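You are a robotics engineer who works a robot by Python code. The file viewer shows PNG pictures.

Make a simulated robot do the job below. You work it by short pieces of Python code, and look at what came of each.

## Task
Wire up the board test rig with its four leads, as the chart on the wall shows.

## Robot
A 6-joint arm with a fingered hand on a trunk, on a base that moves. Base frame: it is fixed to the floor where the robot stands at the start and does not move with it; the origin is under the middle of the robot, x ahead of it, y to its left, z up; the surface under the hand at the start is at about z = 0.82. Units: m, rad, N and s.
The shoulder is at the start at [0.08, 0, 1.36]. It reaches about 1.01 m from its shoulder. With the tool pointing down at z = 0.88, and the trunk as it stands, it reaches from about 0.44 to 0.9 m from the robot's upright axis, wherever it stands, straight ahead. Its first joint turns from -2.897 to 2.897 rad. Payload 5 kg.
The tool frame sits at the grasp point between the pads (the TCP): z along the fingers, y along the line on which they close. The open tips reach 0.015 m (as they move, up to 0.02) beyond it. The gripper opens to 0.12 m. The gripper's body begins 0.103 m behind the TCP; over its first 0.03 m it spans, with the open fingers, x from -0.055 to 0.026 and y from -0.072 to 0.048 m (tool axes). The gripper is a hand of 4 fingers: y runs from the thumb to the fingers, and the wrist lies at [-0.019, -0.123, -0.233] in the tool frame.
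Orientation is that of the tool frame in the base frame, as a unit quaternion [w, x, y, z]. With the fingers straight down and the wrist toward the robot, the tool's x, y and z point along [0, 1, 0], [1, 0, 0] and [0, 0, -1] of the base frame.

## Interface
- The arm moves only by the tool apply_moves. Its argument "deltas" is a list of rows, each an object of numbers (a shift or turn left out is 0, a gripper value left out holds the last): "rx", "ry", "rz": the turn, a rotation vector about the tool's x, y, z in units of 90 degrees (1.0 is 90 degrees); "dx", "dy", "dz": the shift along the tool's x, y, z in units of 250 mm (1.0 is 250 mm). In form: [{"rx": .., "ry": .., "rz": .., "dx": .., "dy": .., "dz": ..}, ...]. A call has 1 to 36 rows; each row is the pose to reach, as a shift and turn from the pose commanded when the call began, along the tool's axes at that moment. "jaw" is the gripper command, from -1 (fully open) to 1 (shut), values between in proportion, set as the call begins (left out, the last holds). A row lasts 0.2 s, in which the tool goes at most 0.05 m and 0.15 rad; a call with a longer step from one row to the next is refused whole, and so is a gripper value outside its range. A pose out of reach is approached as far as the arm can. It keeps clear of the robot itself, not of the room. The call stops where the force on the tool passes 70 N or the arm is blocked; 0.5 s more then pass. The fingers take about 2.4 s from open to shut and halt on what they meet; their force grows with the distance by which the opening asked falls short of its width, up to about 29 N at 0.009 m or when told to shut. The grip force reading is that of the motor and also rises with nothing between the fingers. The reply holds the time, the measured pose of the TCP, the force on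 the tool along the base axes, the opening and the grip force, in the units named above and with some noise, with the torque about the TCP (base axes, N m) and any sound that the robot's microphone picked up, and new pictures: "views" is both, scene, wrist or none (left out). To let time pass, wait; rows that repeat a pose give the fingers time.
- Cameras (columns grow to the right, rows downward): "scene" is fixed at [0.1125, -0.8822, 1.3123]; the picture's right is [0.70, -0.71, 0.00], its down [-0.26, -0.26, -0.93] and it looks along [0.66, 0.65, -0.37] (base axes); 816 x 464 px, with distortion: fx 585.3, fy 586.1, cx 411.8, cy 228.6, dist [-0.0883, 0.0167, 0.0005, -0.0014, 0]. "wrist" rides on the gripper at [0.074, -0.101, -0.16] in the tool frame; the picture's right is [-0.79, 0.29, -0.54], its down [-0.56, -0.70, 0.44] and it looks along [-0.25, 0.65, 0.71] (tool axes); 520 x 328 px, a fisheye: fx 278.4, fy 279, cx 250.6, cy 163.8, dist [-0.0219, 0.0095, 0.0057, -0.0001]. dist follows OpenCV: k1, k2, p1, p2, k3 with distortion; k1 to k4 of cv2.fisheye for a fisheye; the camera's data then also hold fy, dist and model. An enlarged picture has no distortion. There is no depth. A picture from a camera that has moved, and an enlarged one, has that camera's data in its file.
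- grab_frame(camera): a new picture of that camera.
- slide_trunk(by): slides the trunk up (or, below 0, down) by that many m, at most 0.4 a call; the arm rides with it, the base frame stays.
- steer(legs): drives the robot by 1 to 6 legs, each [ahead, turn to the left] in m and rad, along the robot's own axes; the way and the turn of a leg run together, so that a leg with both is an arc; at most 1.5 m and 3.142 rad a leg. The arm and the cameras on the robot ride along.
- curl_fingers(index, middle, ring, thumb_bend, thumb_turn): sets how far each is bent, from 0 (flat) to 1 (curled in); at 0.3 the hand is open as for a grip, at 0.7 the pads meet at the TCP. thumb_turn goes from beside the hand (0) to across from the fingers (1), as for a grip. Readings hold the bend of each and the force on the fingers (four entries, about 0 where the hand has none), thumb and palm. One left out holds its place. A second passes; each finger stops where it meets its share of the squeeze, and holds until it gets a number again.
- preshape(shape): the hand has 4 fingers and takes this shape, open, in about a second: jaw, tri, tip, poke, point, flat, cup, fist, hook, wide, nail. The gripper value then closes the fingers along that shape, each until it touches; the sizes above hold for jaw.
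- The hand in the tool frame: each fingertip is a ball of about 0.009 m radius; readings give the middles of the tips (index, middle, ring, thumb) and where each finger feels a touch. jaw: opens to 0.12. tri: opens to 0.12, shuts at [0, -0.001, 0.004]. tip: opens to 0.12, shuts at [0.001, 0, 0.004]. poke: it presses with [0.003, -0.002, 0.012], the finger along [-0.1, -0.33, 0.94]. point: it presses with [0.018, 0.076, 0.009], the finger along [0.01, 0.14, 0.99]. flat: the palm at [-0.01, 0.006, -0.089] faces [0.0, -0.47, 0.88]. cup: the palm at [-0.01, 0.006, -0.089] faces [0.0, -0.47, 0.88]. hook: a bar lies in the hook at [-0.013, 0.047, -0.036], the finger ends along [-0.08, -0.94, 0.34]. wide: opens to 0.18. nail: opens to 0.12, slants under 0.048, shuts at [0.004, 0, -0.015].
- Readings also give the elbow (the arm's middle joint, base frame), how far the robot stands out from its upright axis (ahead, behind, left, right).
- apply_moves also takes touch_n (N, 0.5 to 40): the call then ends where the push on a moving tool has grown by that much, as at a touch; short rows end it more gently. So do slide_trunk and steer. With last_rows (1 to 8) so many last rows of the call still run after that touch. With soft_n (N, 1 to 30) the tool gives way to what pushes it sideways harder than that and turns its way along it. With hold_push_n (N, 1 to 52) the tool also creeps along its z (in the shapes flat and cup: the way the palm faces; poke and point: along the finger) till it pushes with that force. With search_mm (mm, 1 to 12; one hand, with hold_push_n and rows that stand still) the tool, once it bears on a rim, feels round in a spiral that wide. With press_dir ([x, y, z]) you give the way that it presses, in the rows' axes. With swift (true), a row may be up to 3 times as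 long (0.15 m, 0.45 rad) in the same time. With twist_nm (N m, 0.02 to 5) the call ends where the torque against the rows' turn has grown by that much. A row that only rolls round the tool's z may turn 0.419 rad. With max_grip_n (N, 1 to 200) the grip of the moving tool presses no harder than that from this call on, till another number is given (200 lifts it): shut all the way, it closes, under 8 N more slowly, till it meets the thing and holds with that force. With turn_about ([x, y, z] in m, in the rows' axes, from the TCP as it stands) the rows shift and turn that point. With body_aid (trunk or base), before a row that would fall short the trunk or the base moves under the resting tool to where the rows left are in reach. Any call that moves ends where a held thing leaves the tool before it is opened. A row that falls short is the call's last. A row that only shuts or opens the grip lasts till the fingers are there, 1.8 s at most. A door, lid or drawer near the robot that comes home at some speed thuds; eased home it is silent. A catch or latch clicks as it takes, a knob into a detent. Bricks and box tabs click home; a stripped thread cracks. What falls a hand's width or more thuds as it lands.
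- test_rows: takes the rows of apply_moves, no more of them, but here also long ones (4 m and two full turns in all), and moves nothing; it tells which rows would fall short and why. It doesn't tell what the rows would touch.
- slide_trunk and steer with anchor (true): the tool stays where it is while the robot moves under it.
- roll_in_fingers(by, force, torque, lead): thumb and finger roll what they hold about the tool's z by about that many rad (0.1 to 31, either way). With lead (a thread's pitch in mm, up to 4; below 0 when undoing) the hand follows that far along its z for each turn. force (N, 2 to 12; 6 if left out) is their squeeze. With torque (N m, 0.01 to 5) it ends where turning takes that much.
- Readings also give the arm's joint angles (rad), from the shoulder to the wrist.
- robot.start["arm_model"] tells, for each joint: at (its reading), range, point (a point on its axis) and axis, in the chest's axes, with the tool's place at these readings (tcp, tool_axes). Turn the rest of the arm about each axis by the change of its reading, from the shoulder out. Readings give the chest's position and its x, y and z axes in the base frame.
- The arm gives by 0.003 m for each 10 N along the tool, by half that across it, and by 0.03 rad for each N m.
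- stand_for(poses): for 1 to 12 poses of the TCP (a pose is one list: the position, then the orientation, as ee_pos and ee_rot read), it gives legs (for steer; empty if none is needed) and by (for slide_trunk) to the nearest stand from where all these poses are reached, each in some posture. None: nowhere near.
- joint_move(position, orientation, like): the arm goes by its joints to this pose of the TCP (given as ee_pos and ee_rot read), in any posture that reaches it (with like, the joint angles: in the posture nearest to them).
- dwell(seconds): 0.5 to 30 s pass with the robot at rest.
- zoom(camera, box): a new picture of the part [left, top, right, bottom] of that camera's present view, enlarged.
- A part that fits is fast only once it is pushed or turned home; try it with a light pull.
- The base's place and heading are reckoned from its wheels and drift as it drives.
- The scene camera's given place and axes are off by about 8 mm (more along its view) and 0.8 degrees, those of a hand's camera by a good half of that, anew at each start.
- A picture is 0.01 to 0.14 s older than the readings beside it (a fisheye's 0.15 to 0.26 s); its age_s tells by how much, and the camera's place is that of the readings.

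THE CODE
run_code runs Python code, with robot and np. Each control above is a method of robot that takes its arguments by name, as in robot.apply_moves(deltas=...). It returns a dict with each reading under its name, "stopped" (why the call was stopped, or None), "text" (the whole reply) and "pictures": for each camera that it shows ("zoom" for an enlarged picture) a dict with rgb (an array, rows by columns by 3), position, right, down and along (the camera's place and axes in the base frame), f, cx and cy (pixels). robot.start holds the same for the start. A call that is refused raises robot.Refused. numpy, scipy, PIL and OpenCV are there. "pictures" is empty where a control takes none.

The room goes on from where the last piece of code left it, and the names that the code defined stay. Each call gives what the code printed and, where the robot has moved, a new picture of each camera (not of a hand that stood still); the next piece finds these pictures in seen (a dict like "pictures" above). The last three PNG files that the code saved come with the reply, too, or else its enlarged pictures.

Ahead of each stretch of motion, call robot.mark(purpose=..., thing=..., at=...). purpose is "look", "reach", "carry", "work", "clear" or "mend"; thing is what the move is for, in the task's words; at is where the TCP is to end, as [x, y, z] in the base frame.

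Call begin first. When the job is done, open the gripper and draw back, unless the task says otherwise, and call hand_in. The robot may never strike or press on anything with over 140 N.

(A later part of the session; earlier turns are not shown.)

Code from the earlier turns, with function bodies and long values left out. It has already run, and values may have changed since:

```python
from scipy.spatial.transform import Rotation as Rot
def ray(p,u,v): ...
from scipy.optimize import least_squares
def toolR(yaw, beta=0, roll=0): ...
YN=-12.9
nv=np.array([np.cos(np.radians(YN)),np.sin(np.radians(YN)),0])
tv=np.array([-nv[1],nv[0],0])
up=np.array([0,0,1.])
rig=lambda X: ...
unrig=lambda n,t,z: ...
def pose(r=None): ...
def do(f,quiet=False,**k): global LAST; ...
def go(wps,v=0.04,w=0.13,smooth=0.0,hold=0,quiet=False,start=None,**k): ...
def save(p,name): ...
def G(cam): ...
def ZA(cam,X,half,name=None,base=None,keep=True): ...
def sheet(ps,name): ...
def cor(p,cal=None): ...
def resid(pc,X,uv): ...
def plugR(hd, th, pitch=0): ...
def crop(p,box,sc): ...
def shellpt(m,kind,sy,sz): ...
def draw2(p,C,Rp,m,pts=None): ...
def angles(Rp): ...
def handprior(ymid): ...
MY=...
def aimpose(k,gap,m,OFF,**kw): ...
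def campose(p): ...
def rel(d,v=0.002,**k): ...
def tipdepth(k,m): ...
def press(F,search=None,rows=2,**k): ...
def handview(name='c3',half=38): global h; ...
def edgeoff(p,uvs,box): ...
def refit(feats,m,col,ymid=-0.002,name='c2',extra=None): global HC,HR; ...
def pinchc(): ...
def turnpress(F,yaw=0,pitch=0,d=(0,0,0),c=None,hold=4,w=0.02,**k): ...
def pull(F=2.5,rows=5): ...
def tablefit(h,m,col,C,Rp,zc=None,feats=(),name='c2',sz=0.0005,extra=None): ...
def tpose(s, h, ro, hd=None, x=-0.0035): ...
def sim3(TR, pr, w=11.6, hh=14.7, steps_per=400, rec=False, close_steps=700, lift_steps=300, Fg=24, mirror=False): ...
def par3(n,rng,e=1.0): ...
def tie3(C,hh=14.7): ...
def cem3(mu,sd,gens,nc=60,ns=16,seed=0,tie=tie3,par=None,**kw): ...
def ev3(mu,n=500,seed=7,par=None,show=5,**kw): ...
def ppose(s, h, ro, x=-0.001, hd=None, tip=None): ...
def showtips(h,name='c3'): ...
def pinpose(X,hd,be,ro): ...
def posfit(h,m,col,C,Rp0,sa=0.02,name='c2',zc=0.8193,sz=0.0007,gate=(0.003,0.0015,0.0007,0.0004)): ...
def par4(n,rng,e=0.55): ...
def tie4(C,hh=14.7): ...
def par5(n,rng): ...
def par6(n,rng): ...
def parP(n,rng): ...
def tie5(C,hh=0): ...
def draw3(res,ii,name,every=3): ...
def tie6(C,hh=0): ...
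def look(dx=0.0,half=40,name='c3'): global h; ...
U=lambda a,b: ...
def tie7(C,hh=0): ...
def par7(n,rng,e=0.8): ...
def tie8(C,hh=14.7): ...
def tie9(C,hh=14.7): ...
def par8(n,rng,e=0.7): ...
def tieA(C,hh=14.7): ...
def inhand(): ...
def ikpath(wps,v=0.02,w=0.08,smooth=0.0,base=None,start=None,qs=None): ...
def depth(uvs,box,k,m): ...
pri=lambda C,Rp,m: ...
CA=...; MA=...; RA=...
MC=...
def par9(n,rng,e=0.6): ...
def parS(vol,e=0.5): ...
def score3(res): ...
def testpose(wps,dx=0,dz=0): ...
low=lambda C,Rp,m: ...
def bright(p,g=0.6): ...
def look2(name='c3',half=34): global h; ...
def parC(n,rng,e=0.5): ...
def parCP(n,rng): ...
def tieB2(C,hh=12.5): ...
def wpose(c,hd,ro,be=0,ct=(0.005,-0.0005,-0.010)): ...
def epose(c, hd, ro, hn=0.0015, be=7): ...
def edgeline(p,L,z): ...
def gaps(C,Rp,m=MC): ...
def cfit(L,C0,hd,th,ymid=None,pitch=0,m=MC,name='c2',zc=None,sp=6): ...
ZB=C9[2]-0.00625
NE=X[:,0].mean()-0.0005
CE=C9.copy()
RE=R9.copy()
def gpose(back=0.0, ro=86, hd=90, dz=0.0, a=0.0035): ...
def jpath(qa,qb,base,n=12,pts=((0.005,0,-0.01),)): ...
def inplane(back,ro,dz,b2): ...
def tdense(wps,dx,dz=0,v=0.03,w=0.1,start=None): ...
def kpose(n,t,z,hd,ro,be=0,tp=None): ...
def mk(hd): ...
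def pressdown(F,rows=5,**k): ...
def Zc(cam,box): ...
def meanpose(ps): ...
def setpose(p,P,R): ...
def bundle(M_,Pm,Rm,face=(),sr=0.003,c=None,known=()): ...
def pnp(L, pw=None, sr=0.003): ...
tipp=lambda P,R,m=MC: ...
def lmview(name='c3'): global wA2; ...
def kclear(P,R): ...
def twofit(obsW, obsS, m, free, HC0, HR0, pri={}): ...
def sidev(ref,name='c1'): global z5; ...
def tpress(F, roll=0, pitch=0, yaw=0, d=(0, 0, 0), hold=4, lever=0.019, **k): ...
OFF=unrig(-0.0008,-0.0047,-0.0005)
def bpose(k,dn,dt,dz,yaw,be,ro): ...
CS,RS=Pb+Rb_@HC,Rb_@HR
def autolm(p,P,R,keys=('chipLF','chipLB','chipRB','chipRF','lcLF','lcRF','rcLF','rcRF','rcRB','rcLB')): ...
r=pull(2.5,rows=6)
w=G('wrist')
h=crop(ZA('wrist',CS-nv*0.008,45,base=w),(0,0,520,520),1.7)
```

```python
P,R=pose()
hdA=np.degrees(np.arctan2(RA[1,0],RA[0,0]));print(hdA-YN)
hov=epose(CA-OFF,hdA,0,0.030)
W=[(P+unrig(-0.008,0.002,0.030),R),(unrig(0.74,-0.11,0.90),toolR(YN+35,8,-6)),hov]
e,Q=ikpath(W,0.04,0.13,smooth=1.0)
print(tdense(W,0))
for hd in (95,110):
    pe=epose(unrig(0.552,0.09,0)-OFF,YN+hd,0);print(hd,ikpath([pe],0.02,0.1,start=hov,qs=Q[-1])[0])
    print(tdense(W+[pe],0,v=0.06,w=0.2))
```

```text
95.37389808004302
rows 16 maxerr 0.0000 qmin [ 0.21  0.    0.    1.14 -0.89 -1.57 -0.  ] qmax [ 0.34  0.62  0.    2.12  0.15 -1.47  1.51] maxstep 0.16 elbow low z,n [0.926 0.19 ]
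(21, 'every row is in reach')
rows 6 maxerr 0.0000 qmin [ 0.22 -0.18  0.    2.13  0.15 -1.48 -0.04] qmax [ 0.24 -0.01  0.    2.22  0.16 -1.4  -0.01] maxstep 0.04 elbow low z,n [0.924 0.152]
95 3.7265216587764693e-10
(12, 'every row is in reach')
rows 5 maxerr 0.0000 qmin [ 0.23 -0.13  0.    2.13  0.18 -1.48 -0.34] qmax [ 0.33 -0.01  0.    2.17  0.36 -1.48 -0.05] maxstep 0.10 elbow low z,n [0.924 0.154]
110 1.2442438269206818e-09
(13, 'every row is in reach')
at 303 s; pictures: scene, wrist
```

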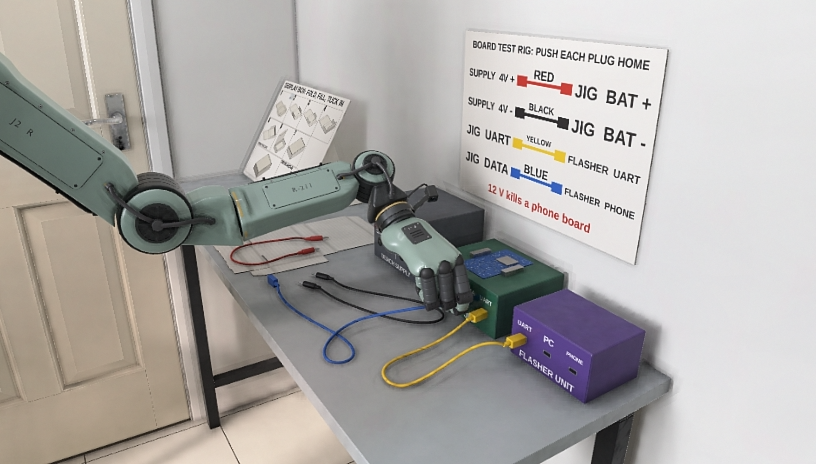

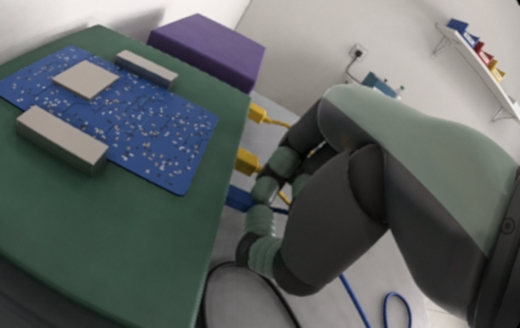

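```python
robot.mark(purpose='clear',thing='small blue plug in JIG DATA',at=[float(x) for x in W[0][0]])
r=do(robot.apply_moves,deltas=[{}],jaw=0.84)
print(r['finger forces'])
r=go([W[0]],v=0.012)
print(r['finger forces'])
s=G('scene');z5=crop(ZA('scene',CS,14,base=s),(0,0,816,459),1.5);save(z5,'c1')
z6=crop(ZA('scene',CA,16,base=s),(0,0,816,459),1.2);save(draw2(z6,CA,RA,MA),'c2')
```

```text
t 304.1 stop None rig [ 0.8037 -0.1916  0.8426] F(rig) [-0.3  0.   0.5] M [0.0, -0.03, -0.03] open 0.0099 grip 0.0 q [0.307, 0.628, 0.0, 1.077, -0.89, -1.522, 1.553]
   > mean force: [-0.52, -0.24, 0.21]
   > joints allow a turn about the tool's z of: [0.698, -3.316]
[0.0, 0.0, 0.0, 0.0, 0.1, 0.1]
t 305.4 stop None rig [ 0.7952 -0.1893  0.8707] F(rig) [-0.6  0.1 -0.4] M [-0.02, -0.03, 0.01] open 0.0102 grip 0.0 q [0.304, 0.607, 0.0, 1.199, -0.89, -1.587, 1.478]
   > joints allow a turn about the tool's z of: [0.873, -3.491]
[0.1, 0.0, 0.0, 0.1, 0.0, 0.0]
at 305 s; pictures: scene, wrist, c1.png, c2.png
```

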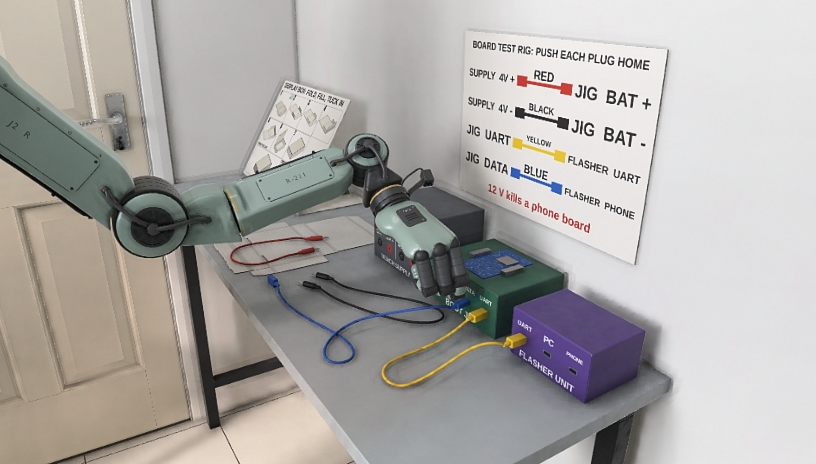

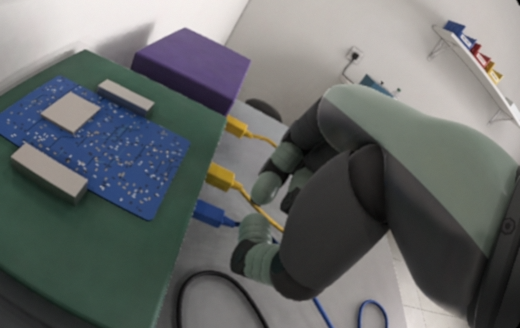

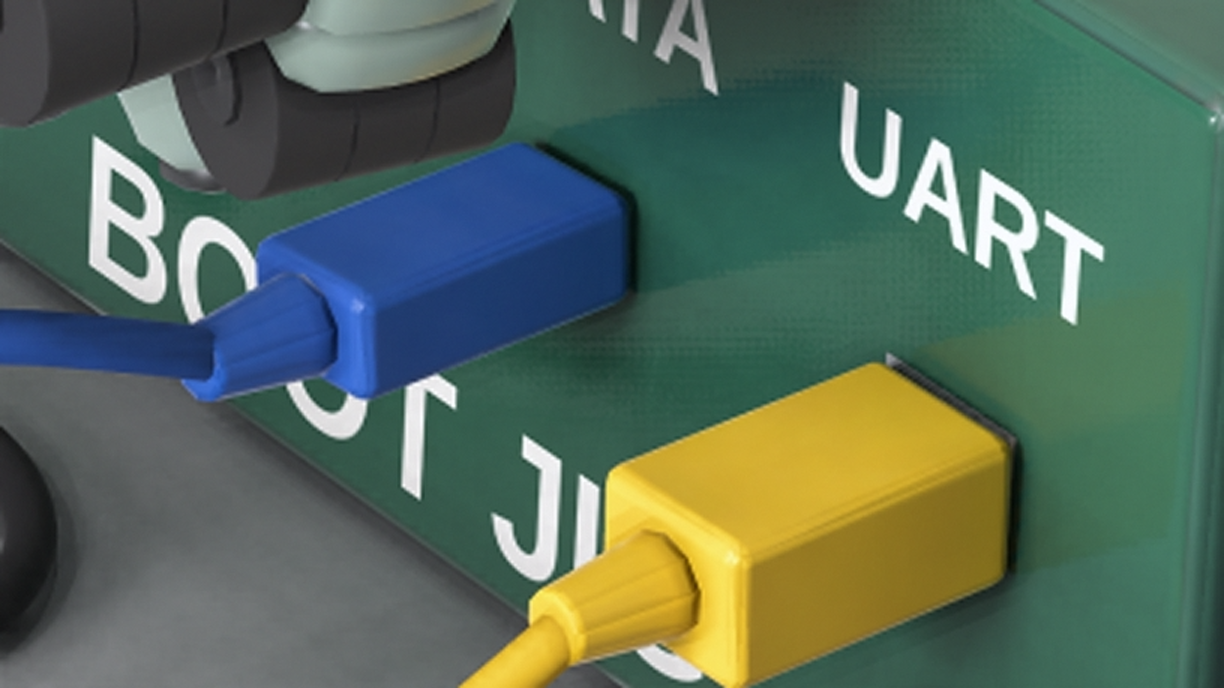

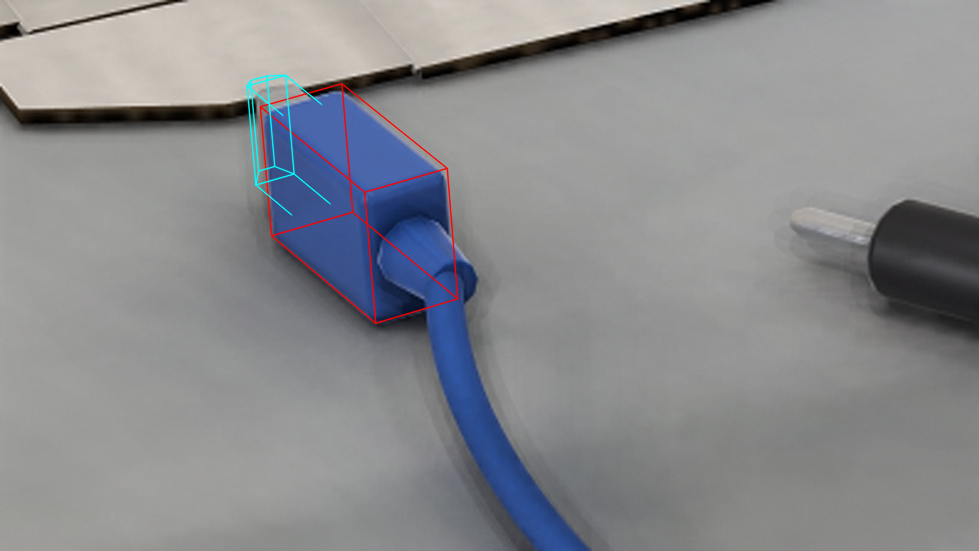

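```python
robot.mark(purpose='reach',thing='big blue plug',at=[float(x) for x in epose(CA-OFF,hdA,0)[0]])
hov=epose(CA-OFF,hdA,0,0.024)
r=go([W[1],hov],v=0.035,w=0.12,smooth=1.5,jaw=0.66)
w=G('wrist');h=crop(ZA('wrist',CA-OFF+up*0.006,42,base=w),(0,0,520,520),1.7);sheet([h,draw2(h,CA-OFF,RA,MA)],'c3')
s=G('scene');z6=crop(ZA('scene',CA+up*0.01,22,base=s),(0,0,816,459),1.2);save(z6,'c2')
print(r['fingertips'])
```

```text
t 309.3 stop None rig [0.6151 0.1005 0.8392] F(rig) [-1.   0.8 -0.4] M [0.0, -0.04, 0.01] open 0.0199 grip 0.0 q [0.213, -0.003, 0.0, 2.122, 0.147, -1.484, -0.005]
   > joints allow a turn about the tool's z of: [1.222, -1.396]
[[0.0048, 0.0196, -0.0139], [-0.0116, -0.0045, -0.0565], [-0.0333, -0.0085, -0.0652], [0.0032, -0.0193, -0.0168]]
at 309 s; pictures: scene, wrist, c3.png, c2.png
```

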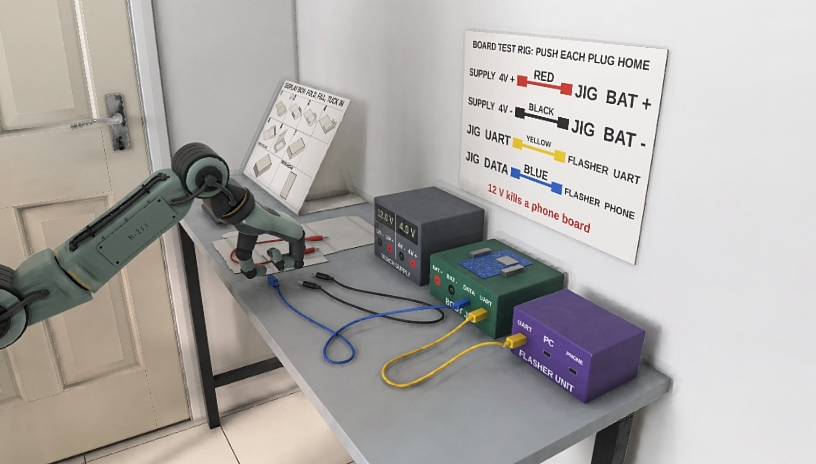

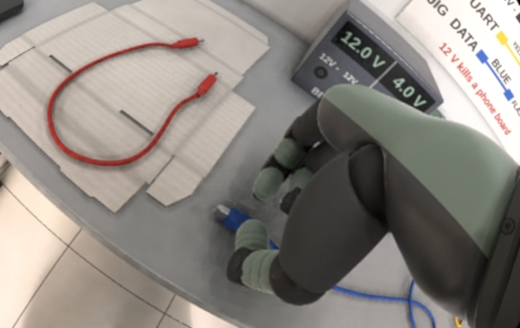

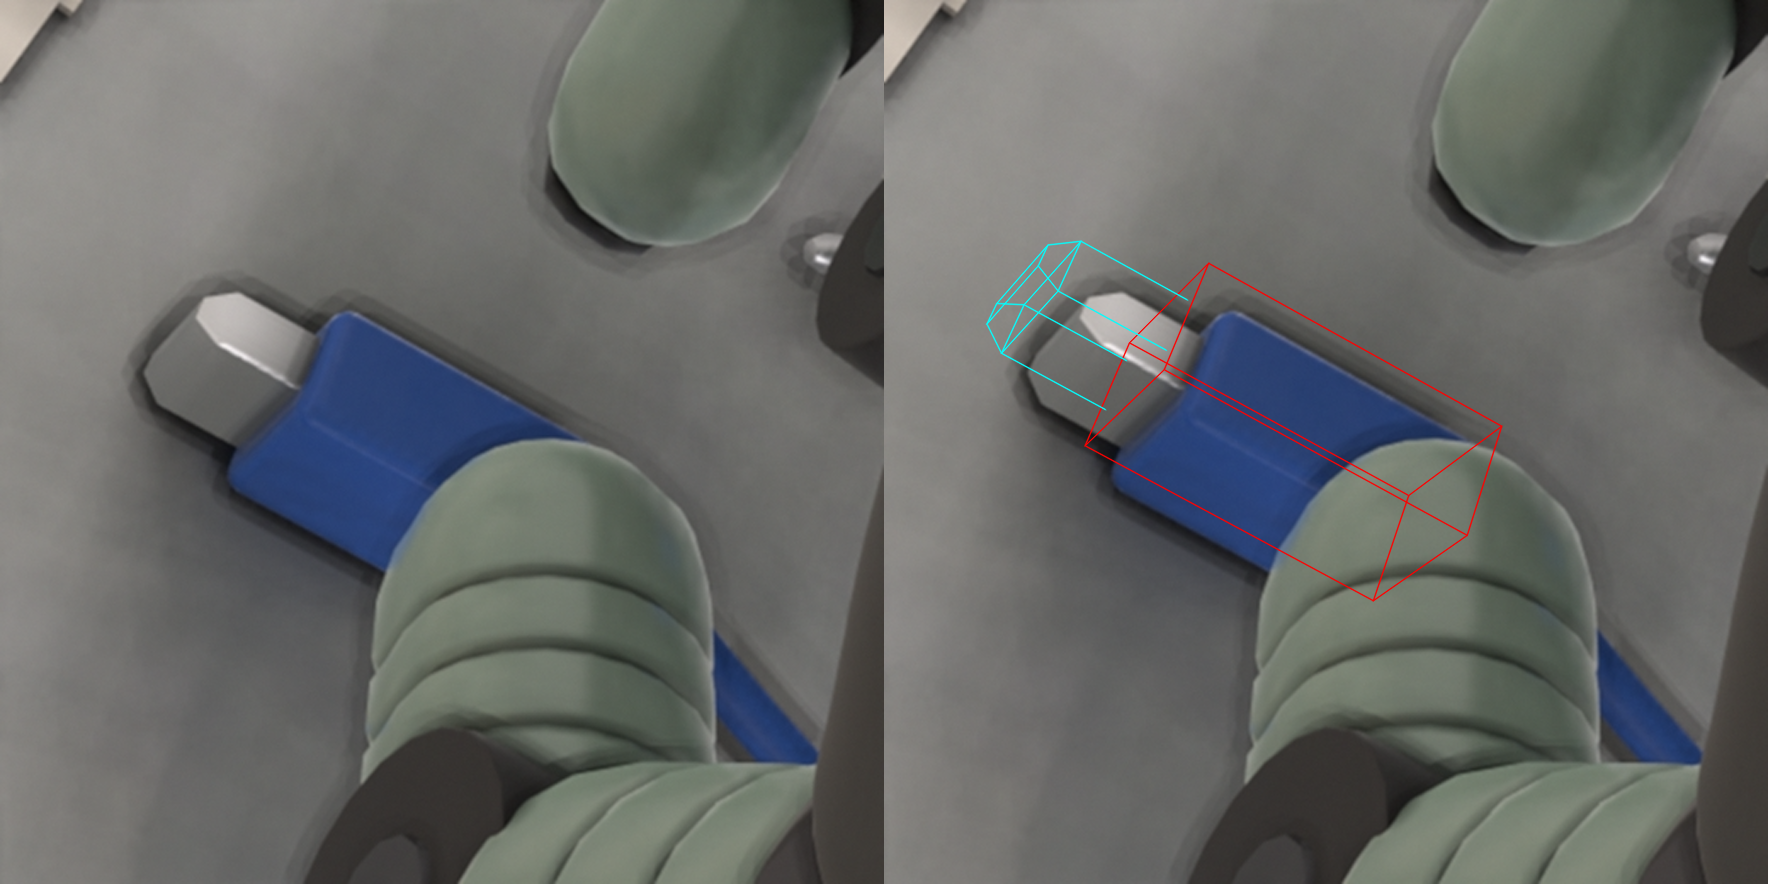

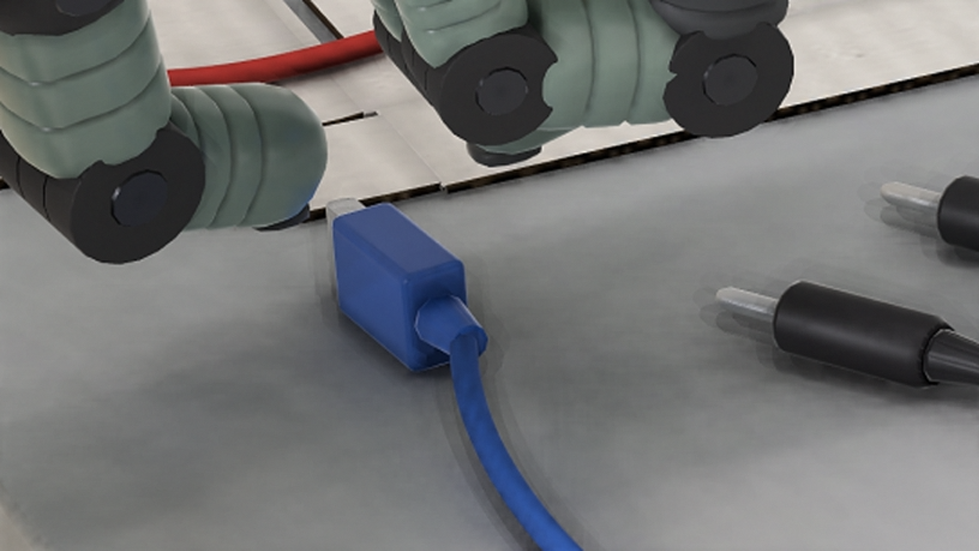

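```python
P,R=pose()
print(rig(P),rig(campose(h)[0]))
C1,R1=cfit([((1,1,-1),(303,412)),((1,1,1),(343,312)),((1,-1,-1),(230,483))],CA,hdA,0,m=MA,zc=0.8200+0.0078,sp=0.5)
z7=crop(ZA('scene',P+R@np.array([0,0.02,-0.025]),32,base=s),(0,0,816,459),1.5);save(z7,'c1')
```

```text
[0.6151 0.1005 0.8392] [0.6151 0.0994 0.8395]
rig [0.6151 0.1014 0.8278] yaw(rig) 96.4 th 0.0 pitch -0.2 rms 0.29 in tool [ 0.6  0.2 11.8]
at 309 s; pictures: c2.png, c1.png
```

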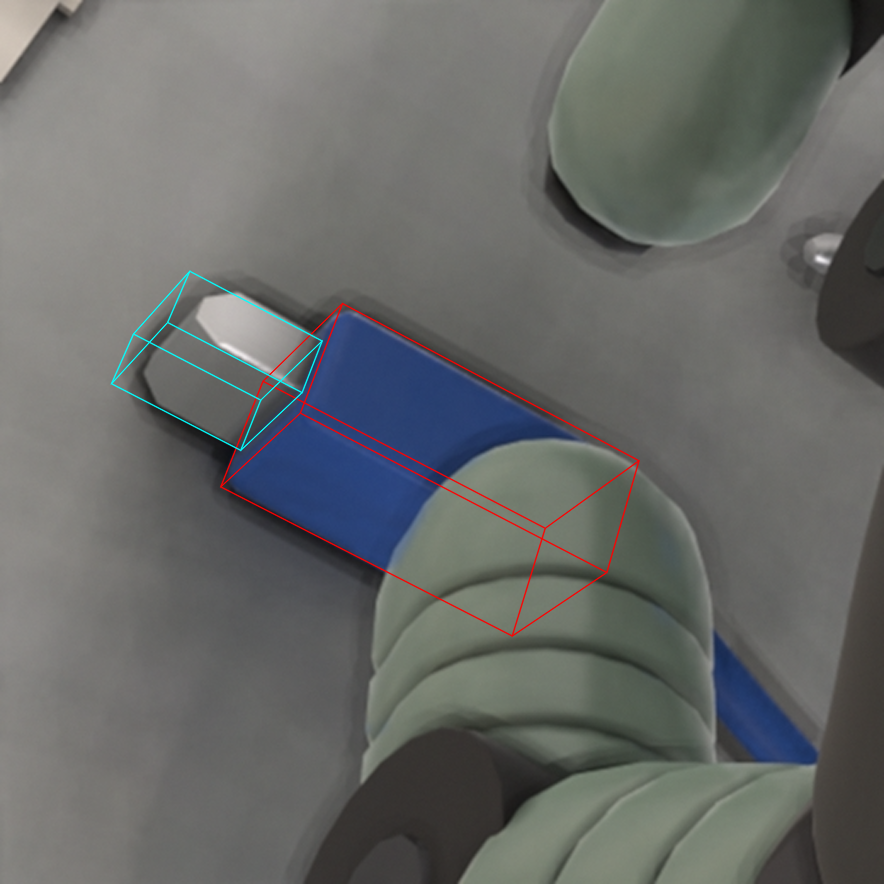

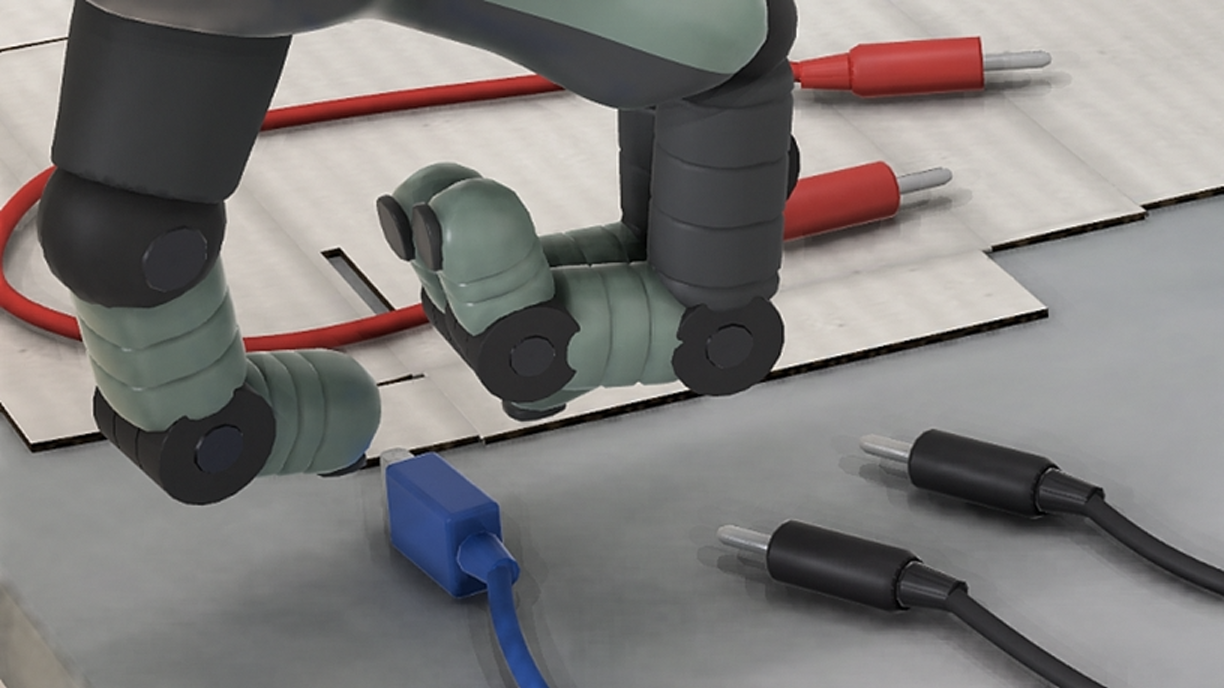

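```python
hd1=np.degrees(np.arctan2(R1[1,0],R1[0,0]))
pe=epose(C1,hd1,3,0.0012)
r=go([pe],v=0.008,touch_n=3)
print(r['finger forces'])
w=G('wrist');h=crop(ZA('wrist',C1+R1[:,0]*0.005,42,base=w),(0,0,520,520),1.7);sheet([h,draw2(h,C1,R1,MA)],'c3')
gaps(C1,R1,MA)
```

```text
t 310.9 stop None rig [0.6158 0.0966 0.8142] F(rig) [ 0.2 -0.7  1. ] M [-0.01, -0.01, 0.02] open 0.0199 grip 0.0 q [0.236, -0.056, 0.0, 2.079, 0.187, -1.339, -0.061]
   > touch: [-, -, -, [-0.0029, -0.0203, -0.0069]]
   > joints allow a turn about the tool's z of: [1.396, -1.571]
[0.0, 0.0, 0.1, 0.0, 0.4, 0.0]
[-3.5  2.7 21.3] gap 8.3
[ -5.5   3.4 -17.7] gap 3.5
at 311 s; pictures: scene, wrist, c3.png
```

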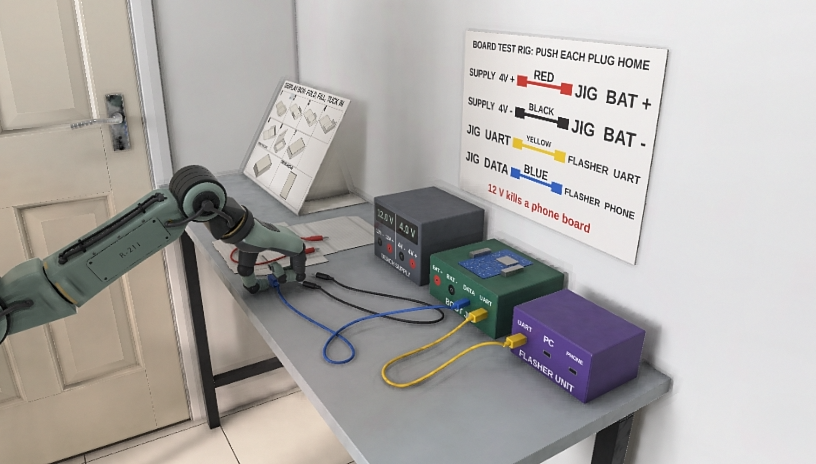

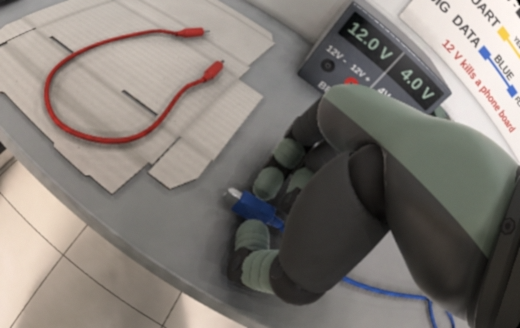

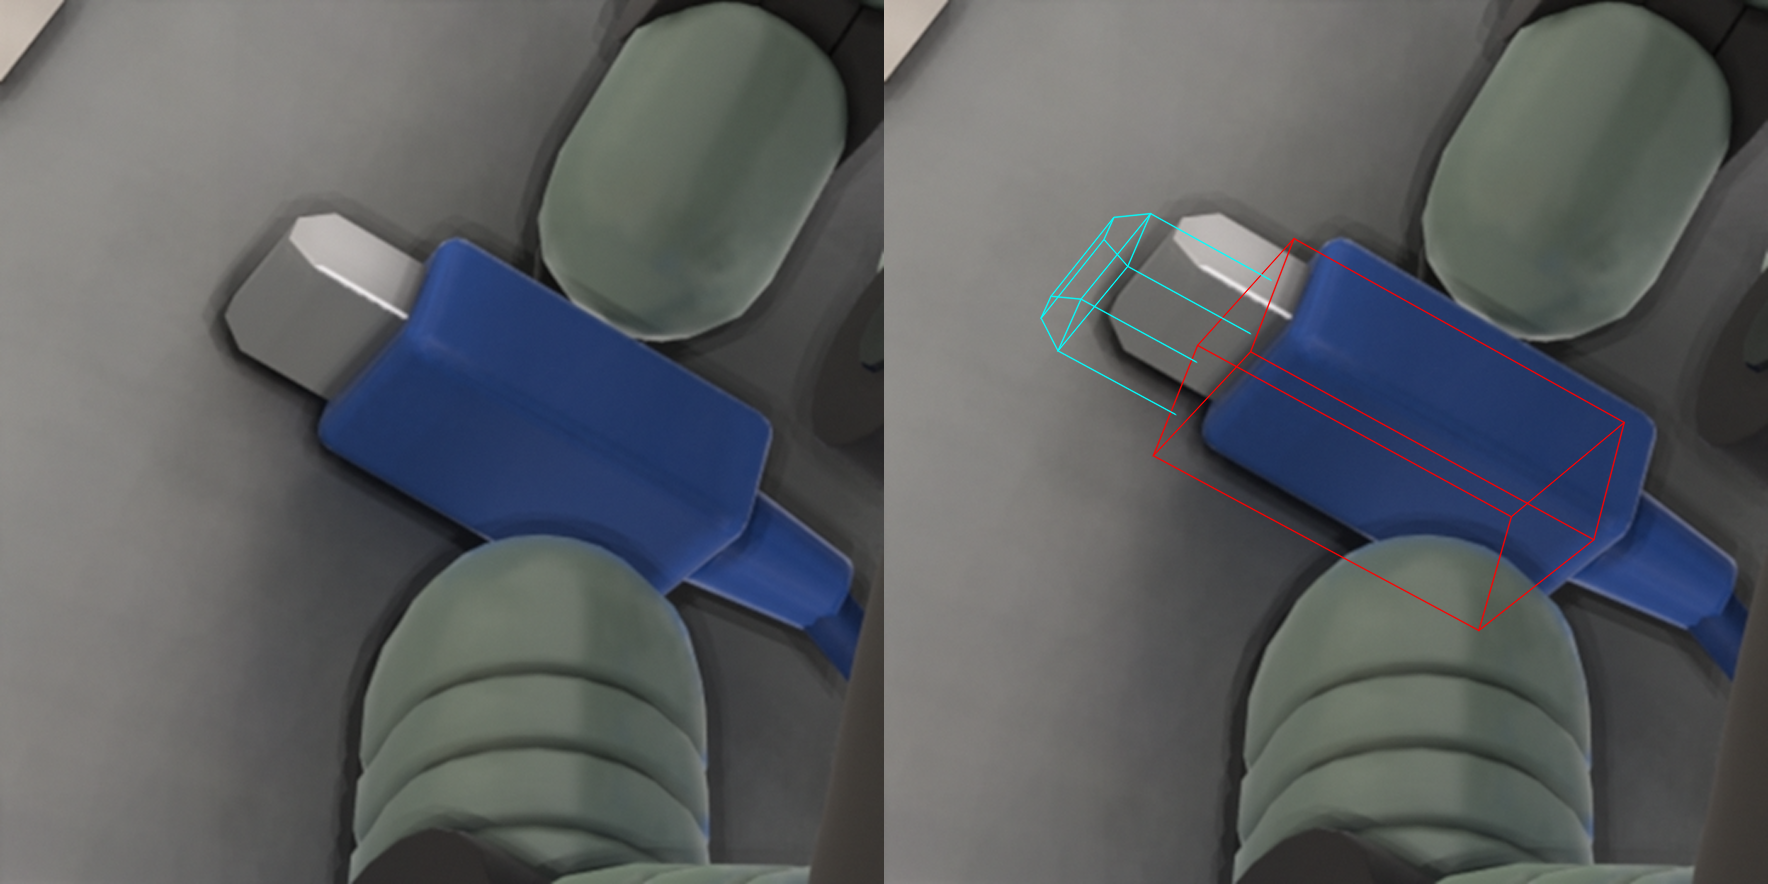

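```python
r=go([(pe[0]+up*0.0006,pe[1])],v=0.002,hold=7,jaw=1,max_grip_n=4,start=pe)
print(r['finger forces'],r['fingertips'][::3])
w=G('wrist');h=crop(ZA('wrist',C1+R1[:,0]*0.003,40,base=w),(0,0,520,520),1.7);save(h,'c3')
s=G('scene');z5=crop(ZA('scene',CA+up*0.004,12,base=s),(0,0,816,459),1.3);save(z5,'c1')
```

```text
t 313.5 stop None rig [0.6159 0.0968 0.814 ] F(rig) [-0.5 -0.4 -0.1] M [0.02, -0.01, 0.01] open 0.0045 grip 3.8 q [0.236, -0.056, 0.0, 2.077, 0.187, -1.339, -0.059]
   > mean force: [0.01, -0.12, 0.13]
   > touch: [[0.0043, 0.0028, -0.014], -, -, [0.0036, -0.0072, -0.0163]]
   > joints allow a turn about the tool's z of: [1.396, -1.571]
[3.9, 0.0, 0.0, 0.0, 3.8, 0.0] [[0.0056, 0.0096, -0.0145], [0.0021, -0.0143, -0.0169]]
at 314 s; pictures: scene, wrist, c3.png, c1.png
```

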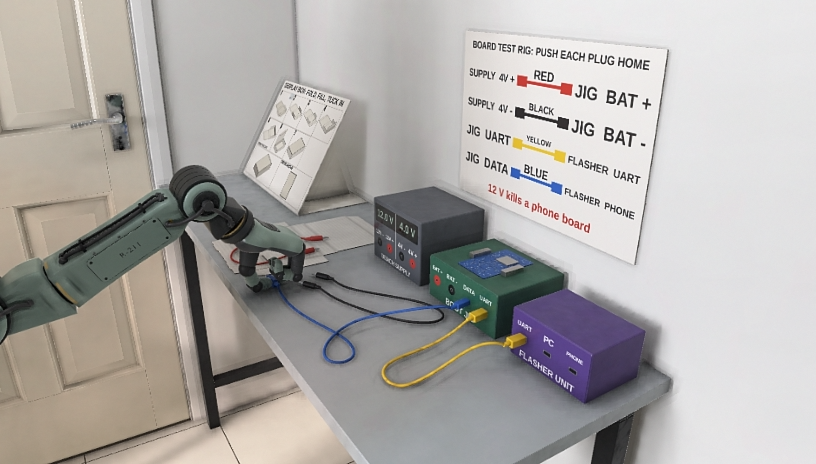

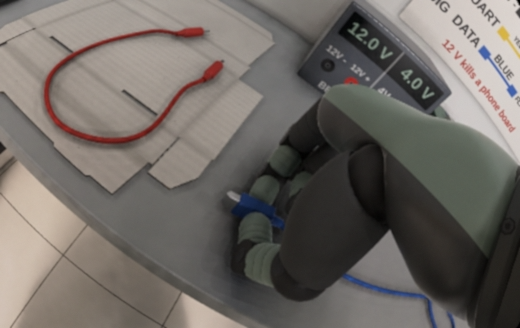

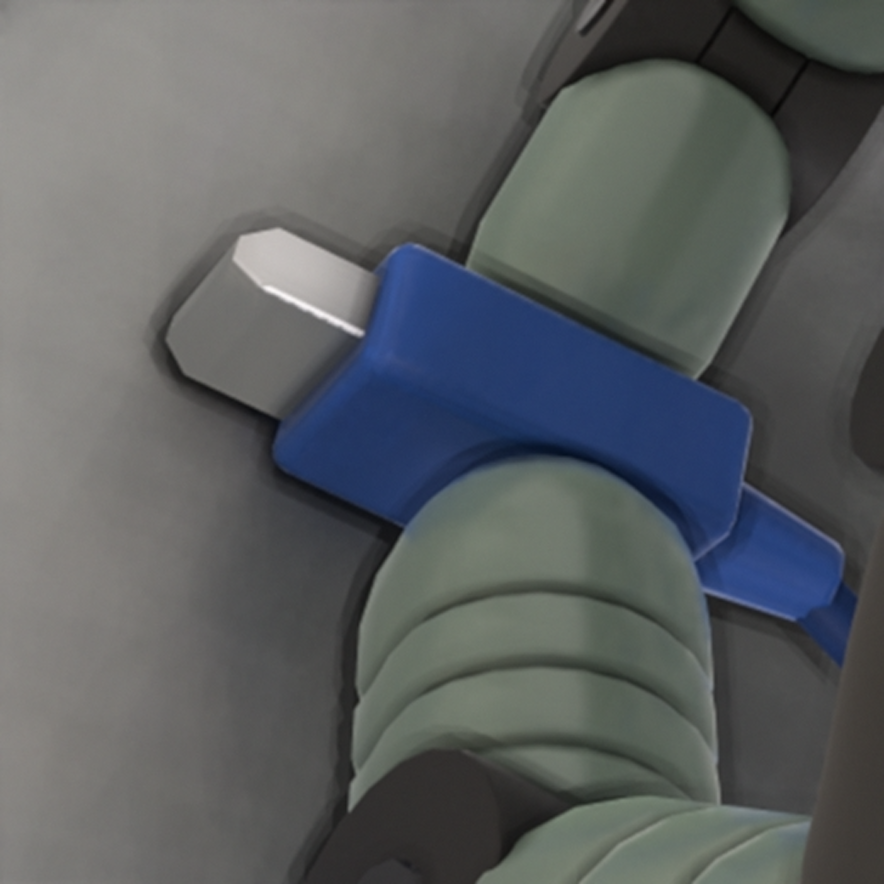

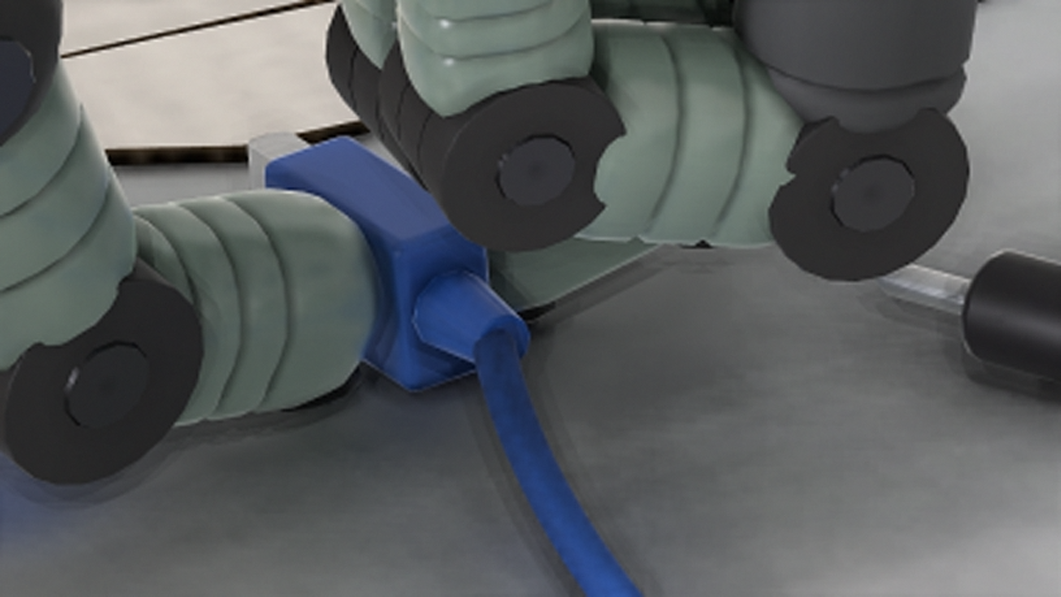

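```python
Pw,Rw=campose(h)
sg=0.0002
LW=[('c',(1,1,1),(411,245),sg),('c',(1,1,-1),(370,362),sg*2),('c',(1,-1,-1),(275,458),sg),('c',(-1,1,1),(751,412),sg),('c',(-1,1,-1),(727,535),sg*2),
    ('sh',(1,1),(280,228),sg),('sh',(1,-1),(266,286),sg),('tip',(1,1),(241,234),sg),('tip',(1,-1),(234,260),sg),('tip',(-1,-1),(168,340),sg),('sh',(-1,-1),(182,373),sg),('boot',1,(820,585),0.0005)]
LS=[('c',(-1,1,-1),(400,238),0.0004),('c',(-1,-1,-1),(412,390),0.0004),('c',(1,1,-1),(265,166),0.0004),('c',(1,1,1),(347,138),0.0004)]
MA['bL']=0.010
def twofit2(obsW,obsS,m,free,HC0,HR0,pri={},st=0.003):
    # like twofit, but the scene picture may be shifted (odometry / reading error)
    def un(x):
        mm=dict(m);mm.update(dict(zip(free,x[9:])));return x[:3],HR0@Rot.from_rotvec(x[3:6]).as_matrix(),mm
    def pt(mm,kind,d):
        if kind in('c','e'): return np.array(d)*(np.array([mm['L'],mm['W'],mm['H']])/2-(0.00042 if kind=='c' else 0.0003))
        if kind=='boot': return np.array([-mm['L']/2-mm['bL']*d,0,0])
        if kind=='root': return np.array([mm['L']/2,d[0]*mm['sW']/2,d[1]*mm['sH']/2])
        return shellpt(mm,kind,*d)
    def f(x):
        c,r_,mm=un(x);out=[]
        for j,(p,P,R,L_) in enumerate(obsW+obsS):
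            pc=cor(p);sh=x[6:9]*(j>=len(obsW))
            for kind,d,uv,sg in L_:
                X=P+sh+R@(c+r_@pt(mm,kind,d))
                if kind=='e':
                    o,dd=ray(pc,*uv);n_=np.cross(dd,R@r_[:,0]);out.append((X-o)@n_/np.linalg.norm(n_)/sg)
                else: out+=list(resid(pc,X,uv)/sg)
        return np.r_[out,x[6:9]/st,[(mm[k]-m[k])/pri.get(k,0.0005) for k in free]]
    s_=least_squares(f,np.r_[HC0,0,0,0,0,0,0,[m[k] for k in free]],x_scale=[.001]*3+[.02]*3+[.001]*(3+len(free)));c,r_,mm=un(s_.x)
    sd=np.sqrt(np.diag(np.linalg.inv(s_.jac.T@s_.jac)));print({k:round(float(mm[k])*1000,2) for k in free},'sd',(sd[:3]*1000).round(2),np.degrees(sd[3:6]).round(1),'shift',(rig(s_.x[6:9])*1000).round(1),'res',s_.fun.round(1));return c,r_,mm,s_.x[6:9]
HC0=Rw.T@(C1-Pw);HR0=Rw.T@R1
HC,HR,MA2,shf=twofit2([(h,Pw,Rw,LW)],[(z5,*pose(),LS)],MA,['L','W','H','sW','sH','sS','sL','cW','cH'],HC0,HR0,pri=dict(L=0.0002,W=0.0003,H=0.0003,sW=0.0005,sH=0.0005,sS=0.003,sL=0.003,cW=0.001,cH=0.001))
print(HC,angles(Rw@HR),'wide axis tilt',np.degrees(np.arcsin((Rw@HR)[2,2])),rig(Pw+Rw@HC))
sheet([draw2(h,Pw+Rw@HC,Rw@HR,MA2)],'c3');P,R=pose();save(draw2(z5,P+shf+R@HC,R@HR,MA2),'c1')
```

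```text
{'L': 25.52, 'W': 15.67, 'H': 9.53, 'sW': 12.32, 'sH': 4.42, 'sS': 7.25, 'sL': 9.22, 'cW': 0.69, 'cH': 1.23} sd [0.59 0.86 1.25] [1.1 0.5 0.6] shift [ 1.7 -1.1 -0.9] res [-0.7 -0.1  0.6 -0.3  0.4  0.7 -0.1  0.2  0.2 -0.8  0.3 -0.1 -1.3 -0.2  0.4  0.2 -0.1  0.1 -0.4 -0.2  1.   0.1 -0.1 -0.2 -0.5  2.2  0.1 -0.7  0.3
 -0.8 -0.  -0.7  0.5 -0.5 -0.3 -0.   0.4  0.1  0.6 -0.2 -0.6 -0.6  0.2 -0.1]
[ 0.006  -0.0016 -0.0132] yaw(rig) 99.7 pitch -0.6 left side up 88.9 wide axis tilt 0.9423725430755128 [0.6157 0.0993 0.8288]
at 314 s; pictures: c3.png, c1.png
```

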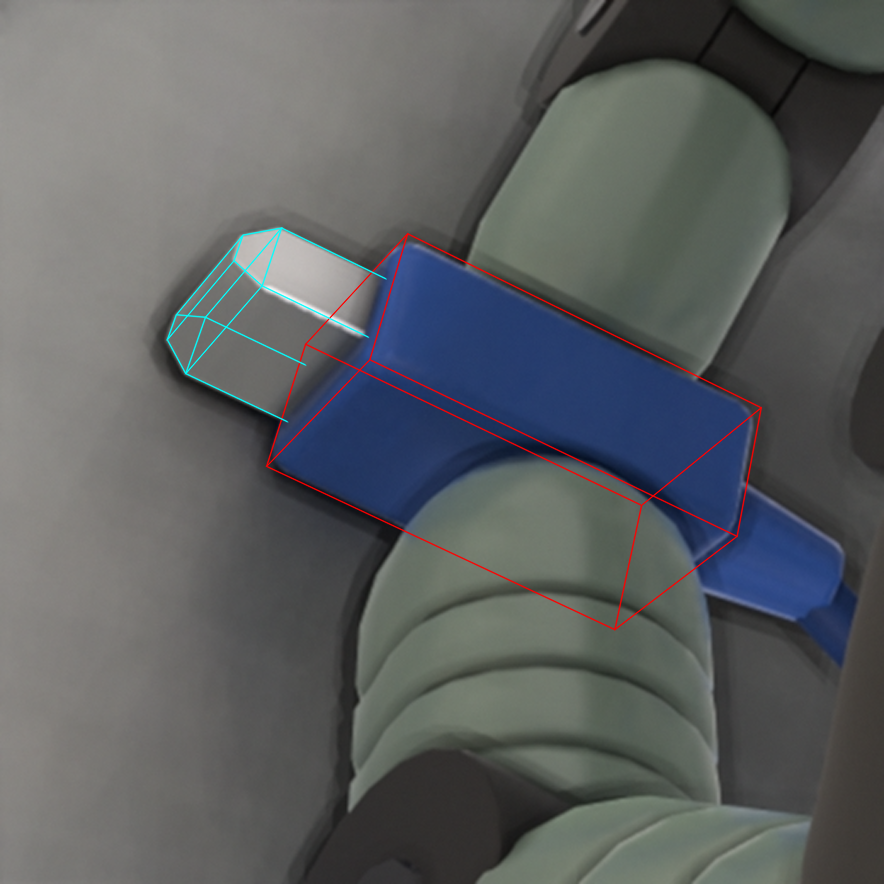

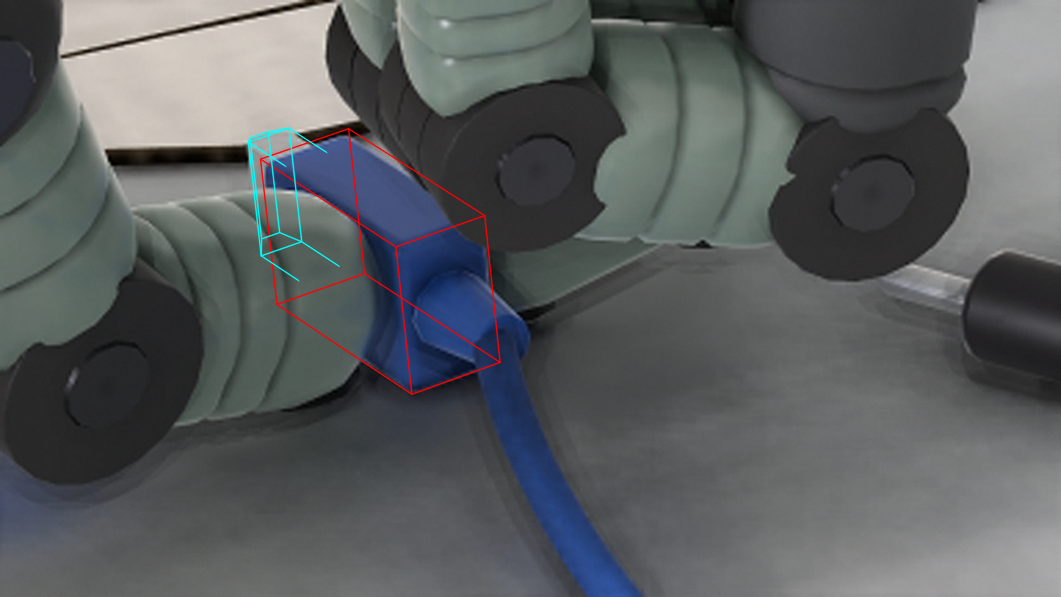

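```python
MA=MA2
def plugto(C,Rp):
    R=Rp@HR.T;return C-R@HC,R
Pw,Rw=campose(h);zc0=(pose()[0]+pose()[1]@HC)[2];print(zc0)
def edgeA(n,t,hd,dz=0):
    return plugto(unrig(n,t,zc0+dz),plugR(YN+hd,0))
tg=edgeA(0.556,0.090,110,0.0015)
robot.mark(purpose='carry',thing='big blue plug to the bench edge, to take it across its width',at=[float(x) for x in edgeA(0.552,0.09,110)[0]])
P,R=pose()
r=go([(P+up*0.003-nv*0.003,R),(tg[0]+up*0.001+nv*0.008,tg[1]),tg],v=0.012,w=0.06,smooth=0.5)
print(r['finger forces'],r['fingertips'][::3])
w=G('wrist');P,R=pose();h=crop(ZA('wrist',P+R@HC+tv*0.008,48,base=w),(0,0,520,520),1.7);Pw,Rw=campose(h);sheet([h,draw2(h,Pw+Rw@HC,Rw@HR,MA)],'c3')
s=G('scene');z5=crop(ZA('scene',P+R@HC,14,base=s),(0,0,816,459),1.3);save(z5,'c1')
```

```text
0.827797954758436
t 315.4 stop None rig [0.5607 0.0869 0.8149] F(rig) [0.8 0.5 0. ] M [-0.02, 0.0, 0.02] open 0.0045 grip 4.2 q [0.344, -0.147, 0.0, 2.175, 0.358, -1.424, -0.302]
   > touch: [[0.0045, 0.0033, -0.0141], -, -, [0.0029, -0.0078, -0.0163]]
   > joints allow a turn about the tool's z of: [1.571, -1.222]
[3.8, 0.0, 0.1, 0.1, 3.8, 0.0] [[0.0056, 0.0096, -0.0145], [0.0021, -0.0143, -0.0169]]
at 315 s; pictures: scene, wrist, c3.png, c1.png
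```

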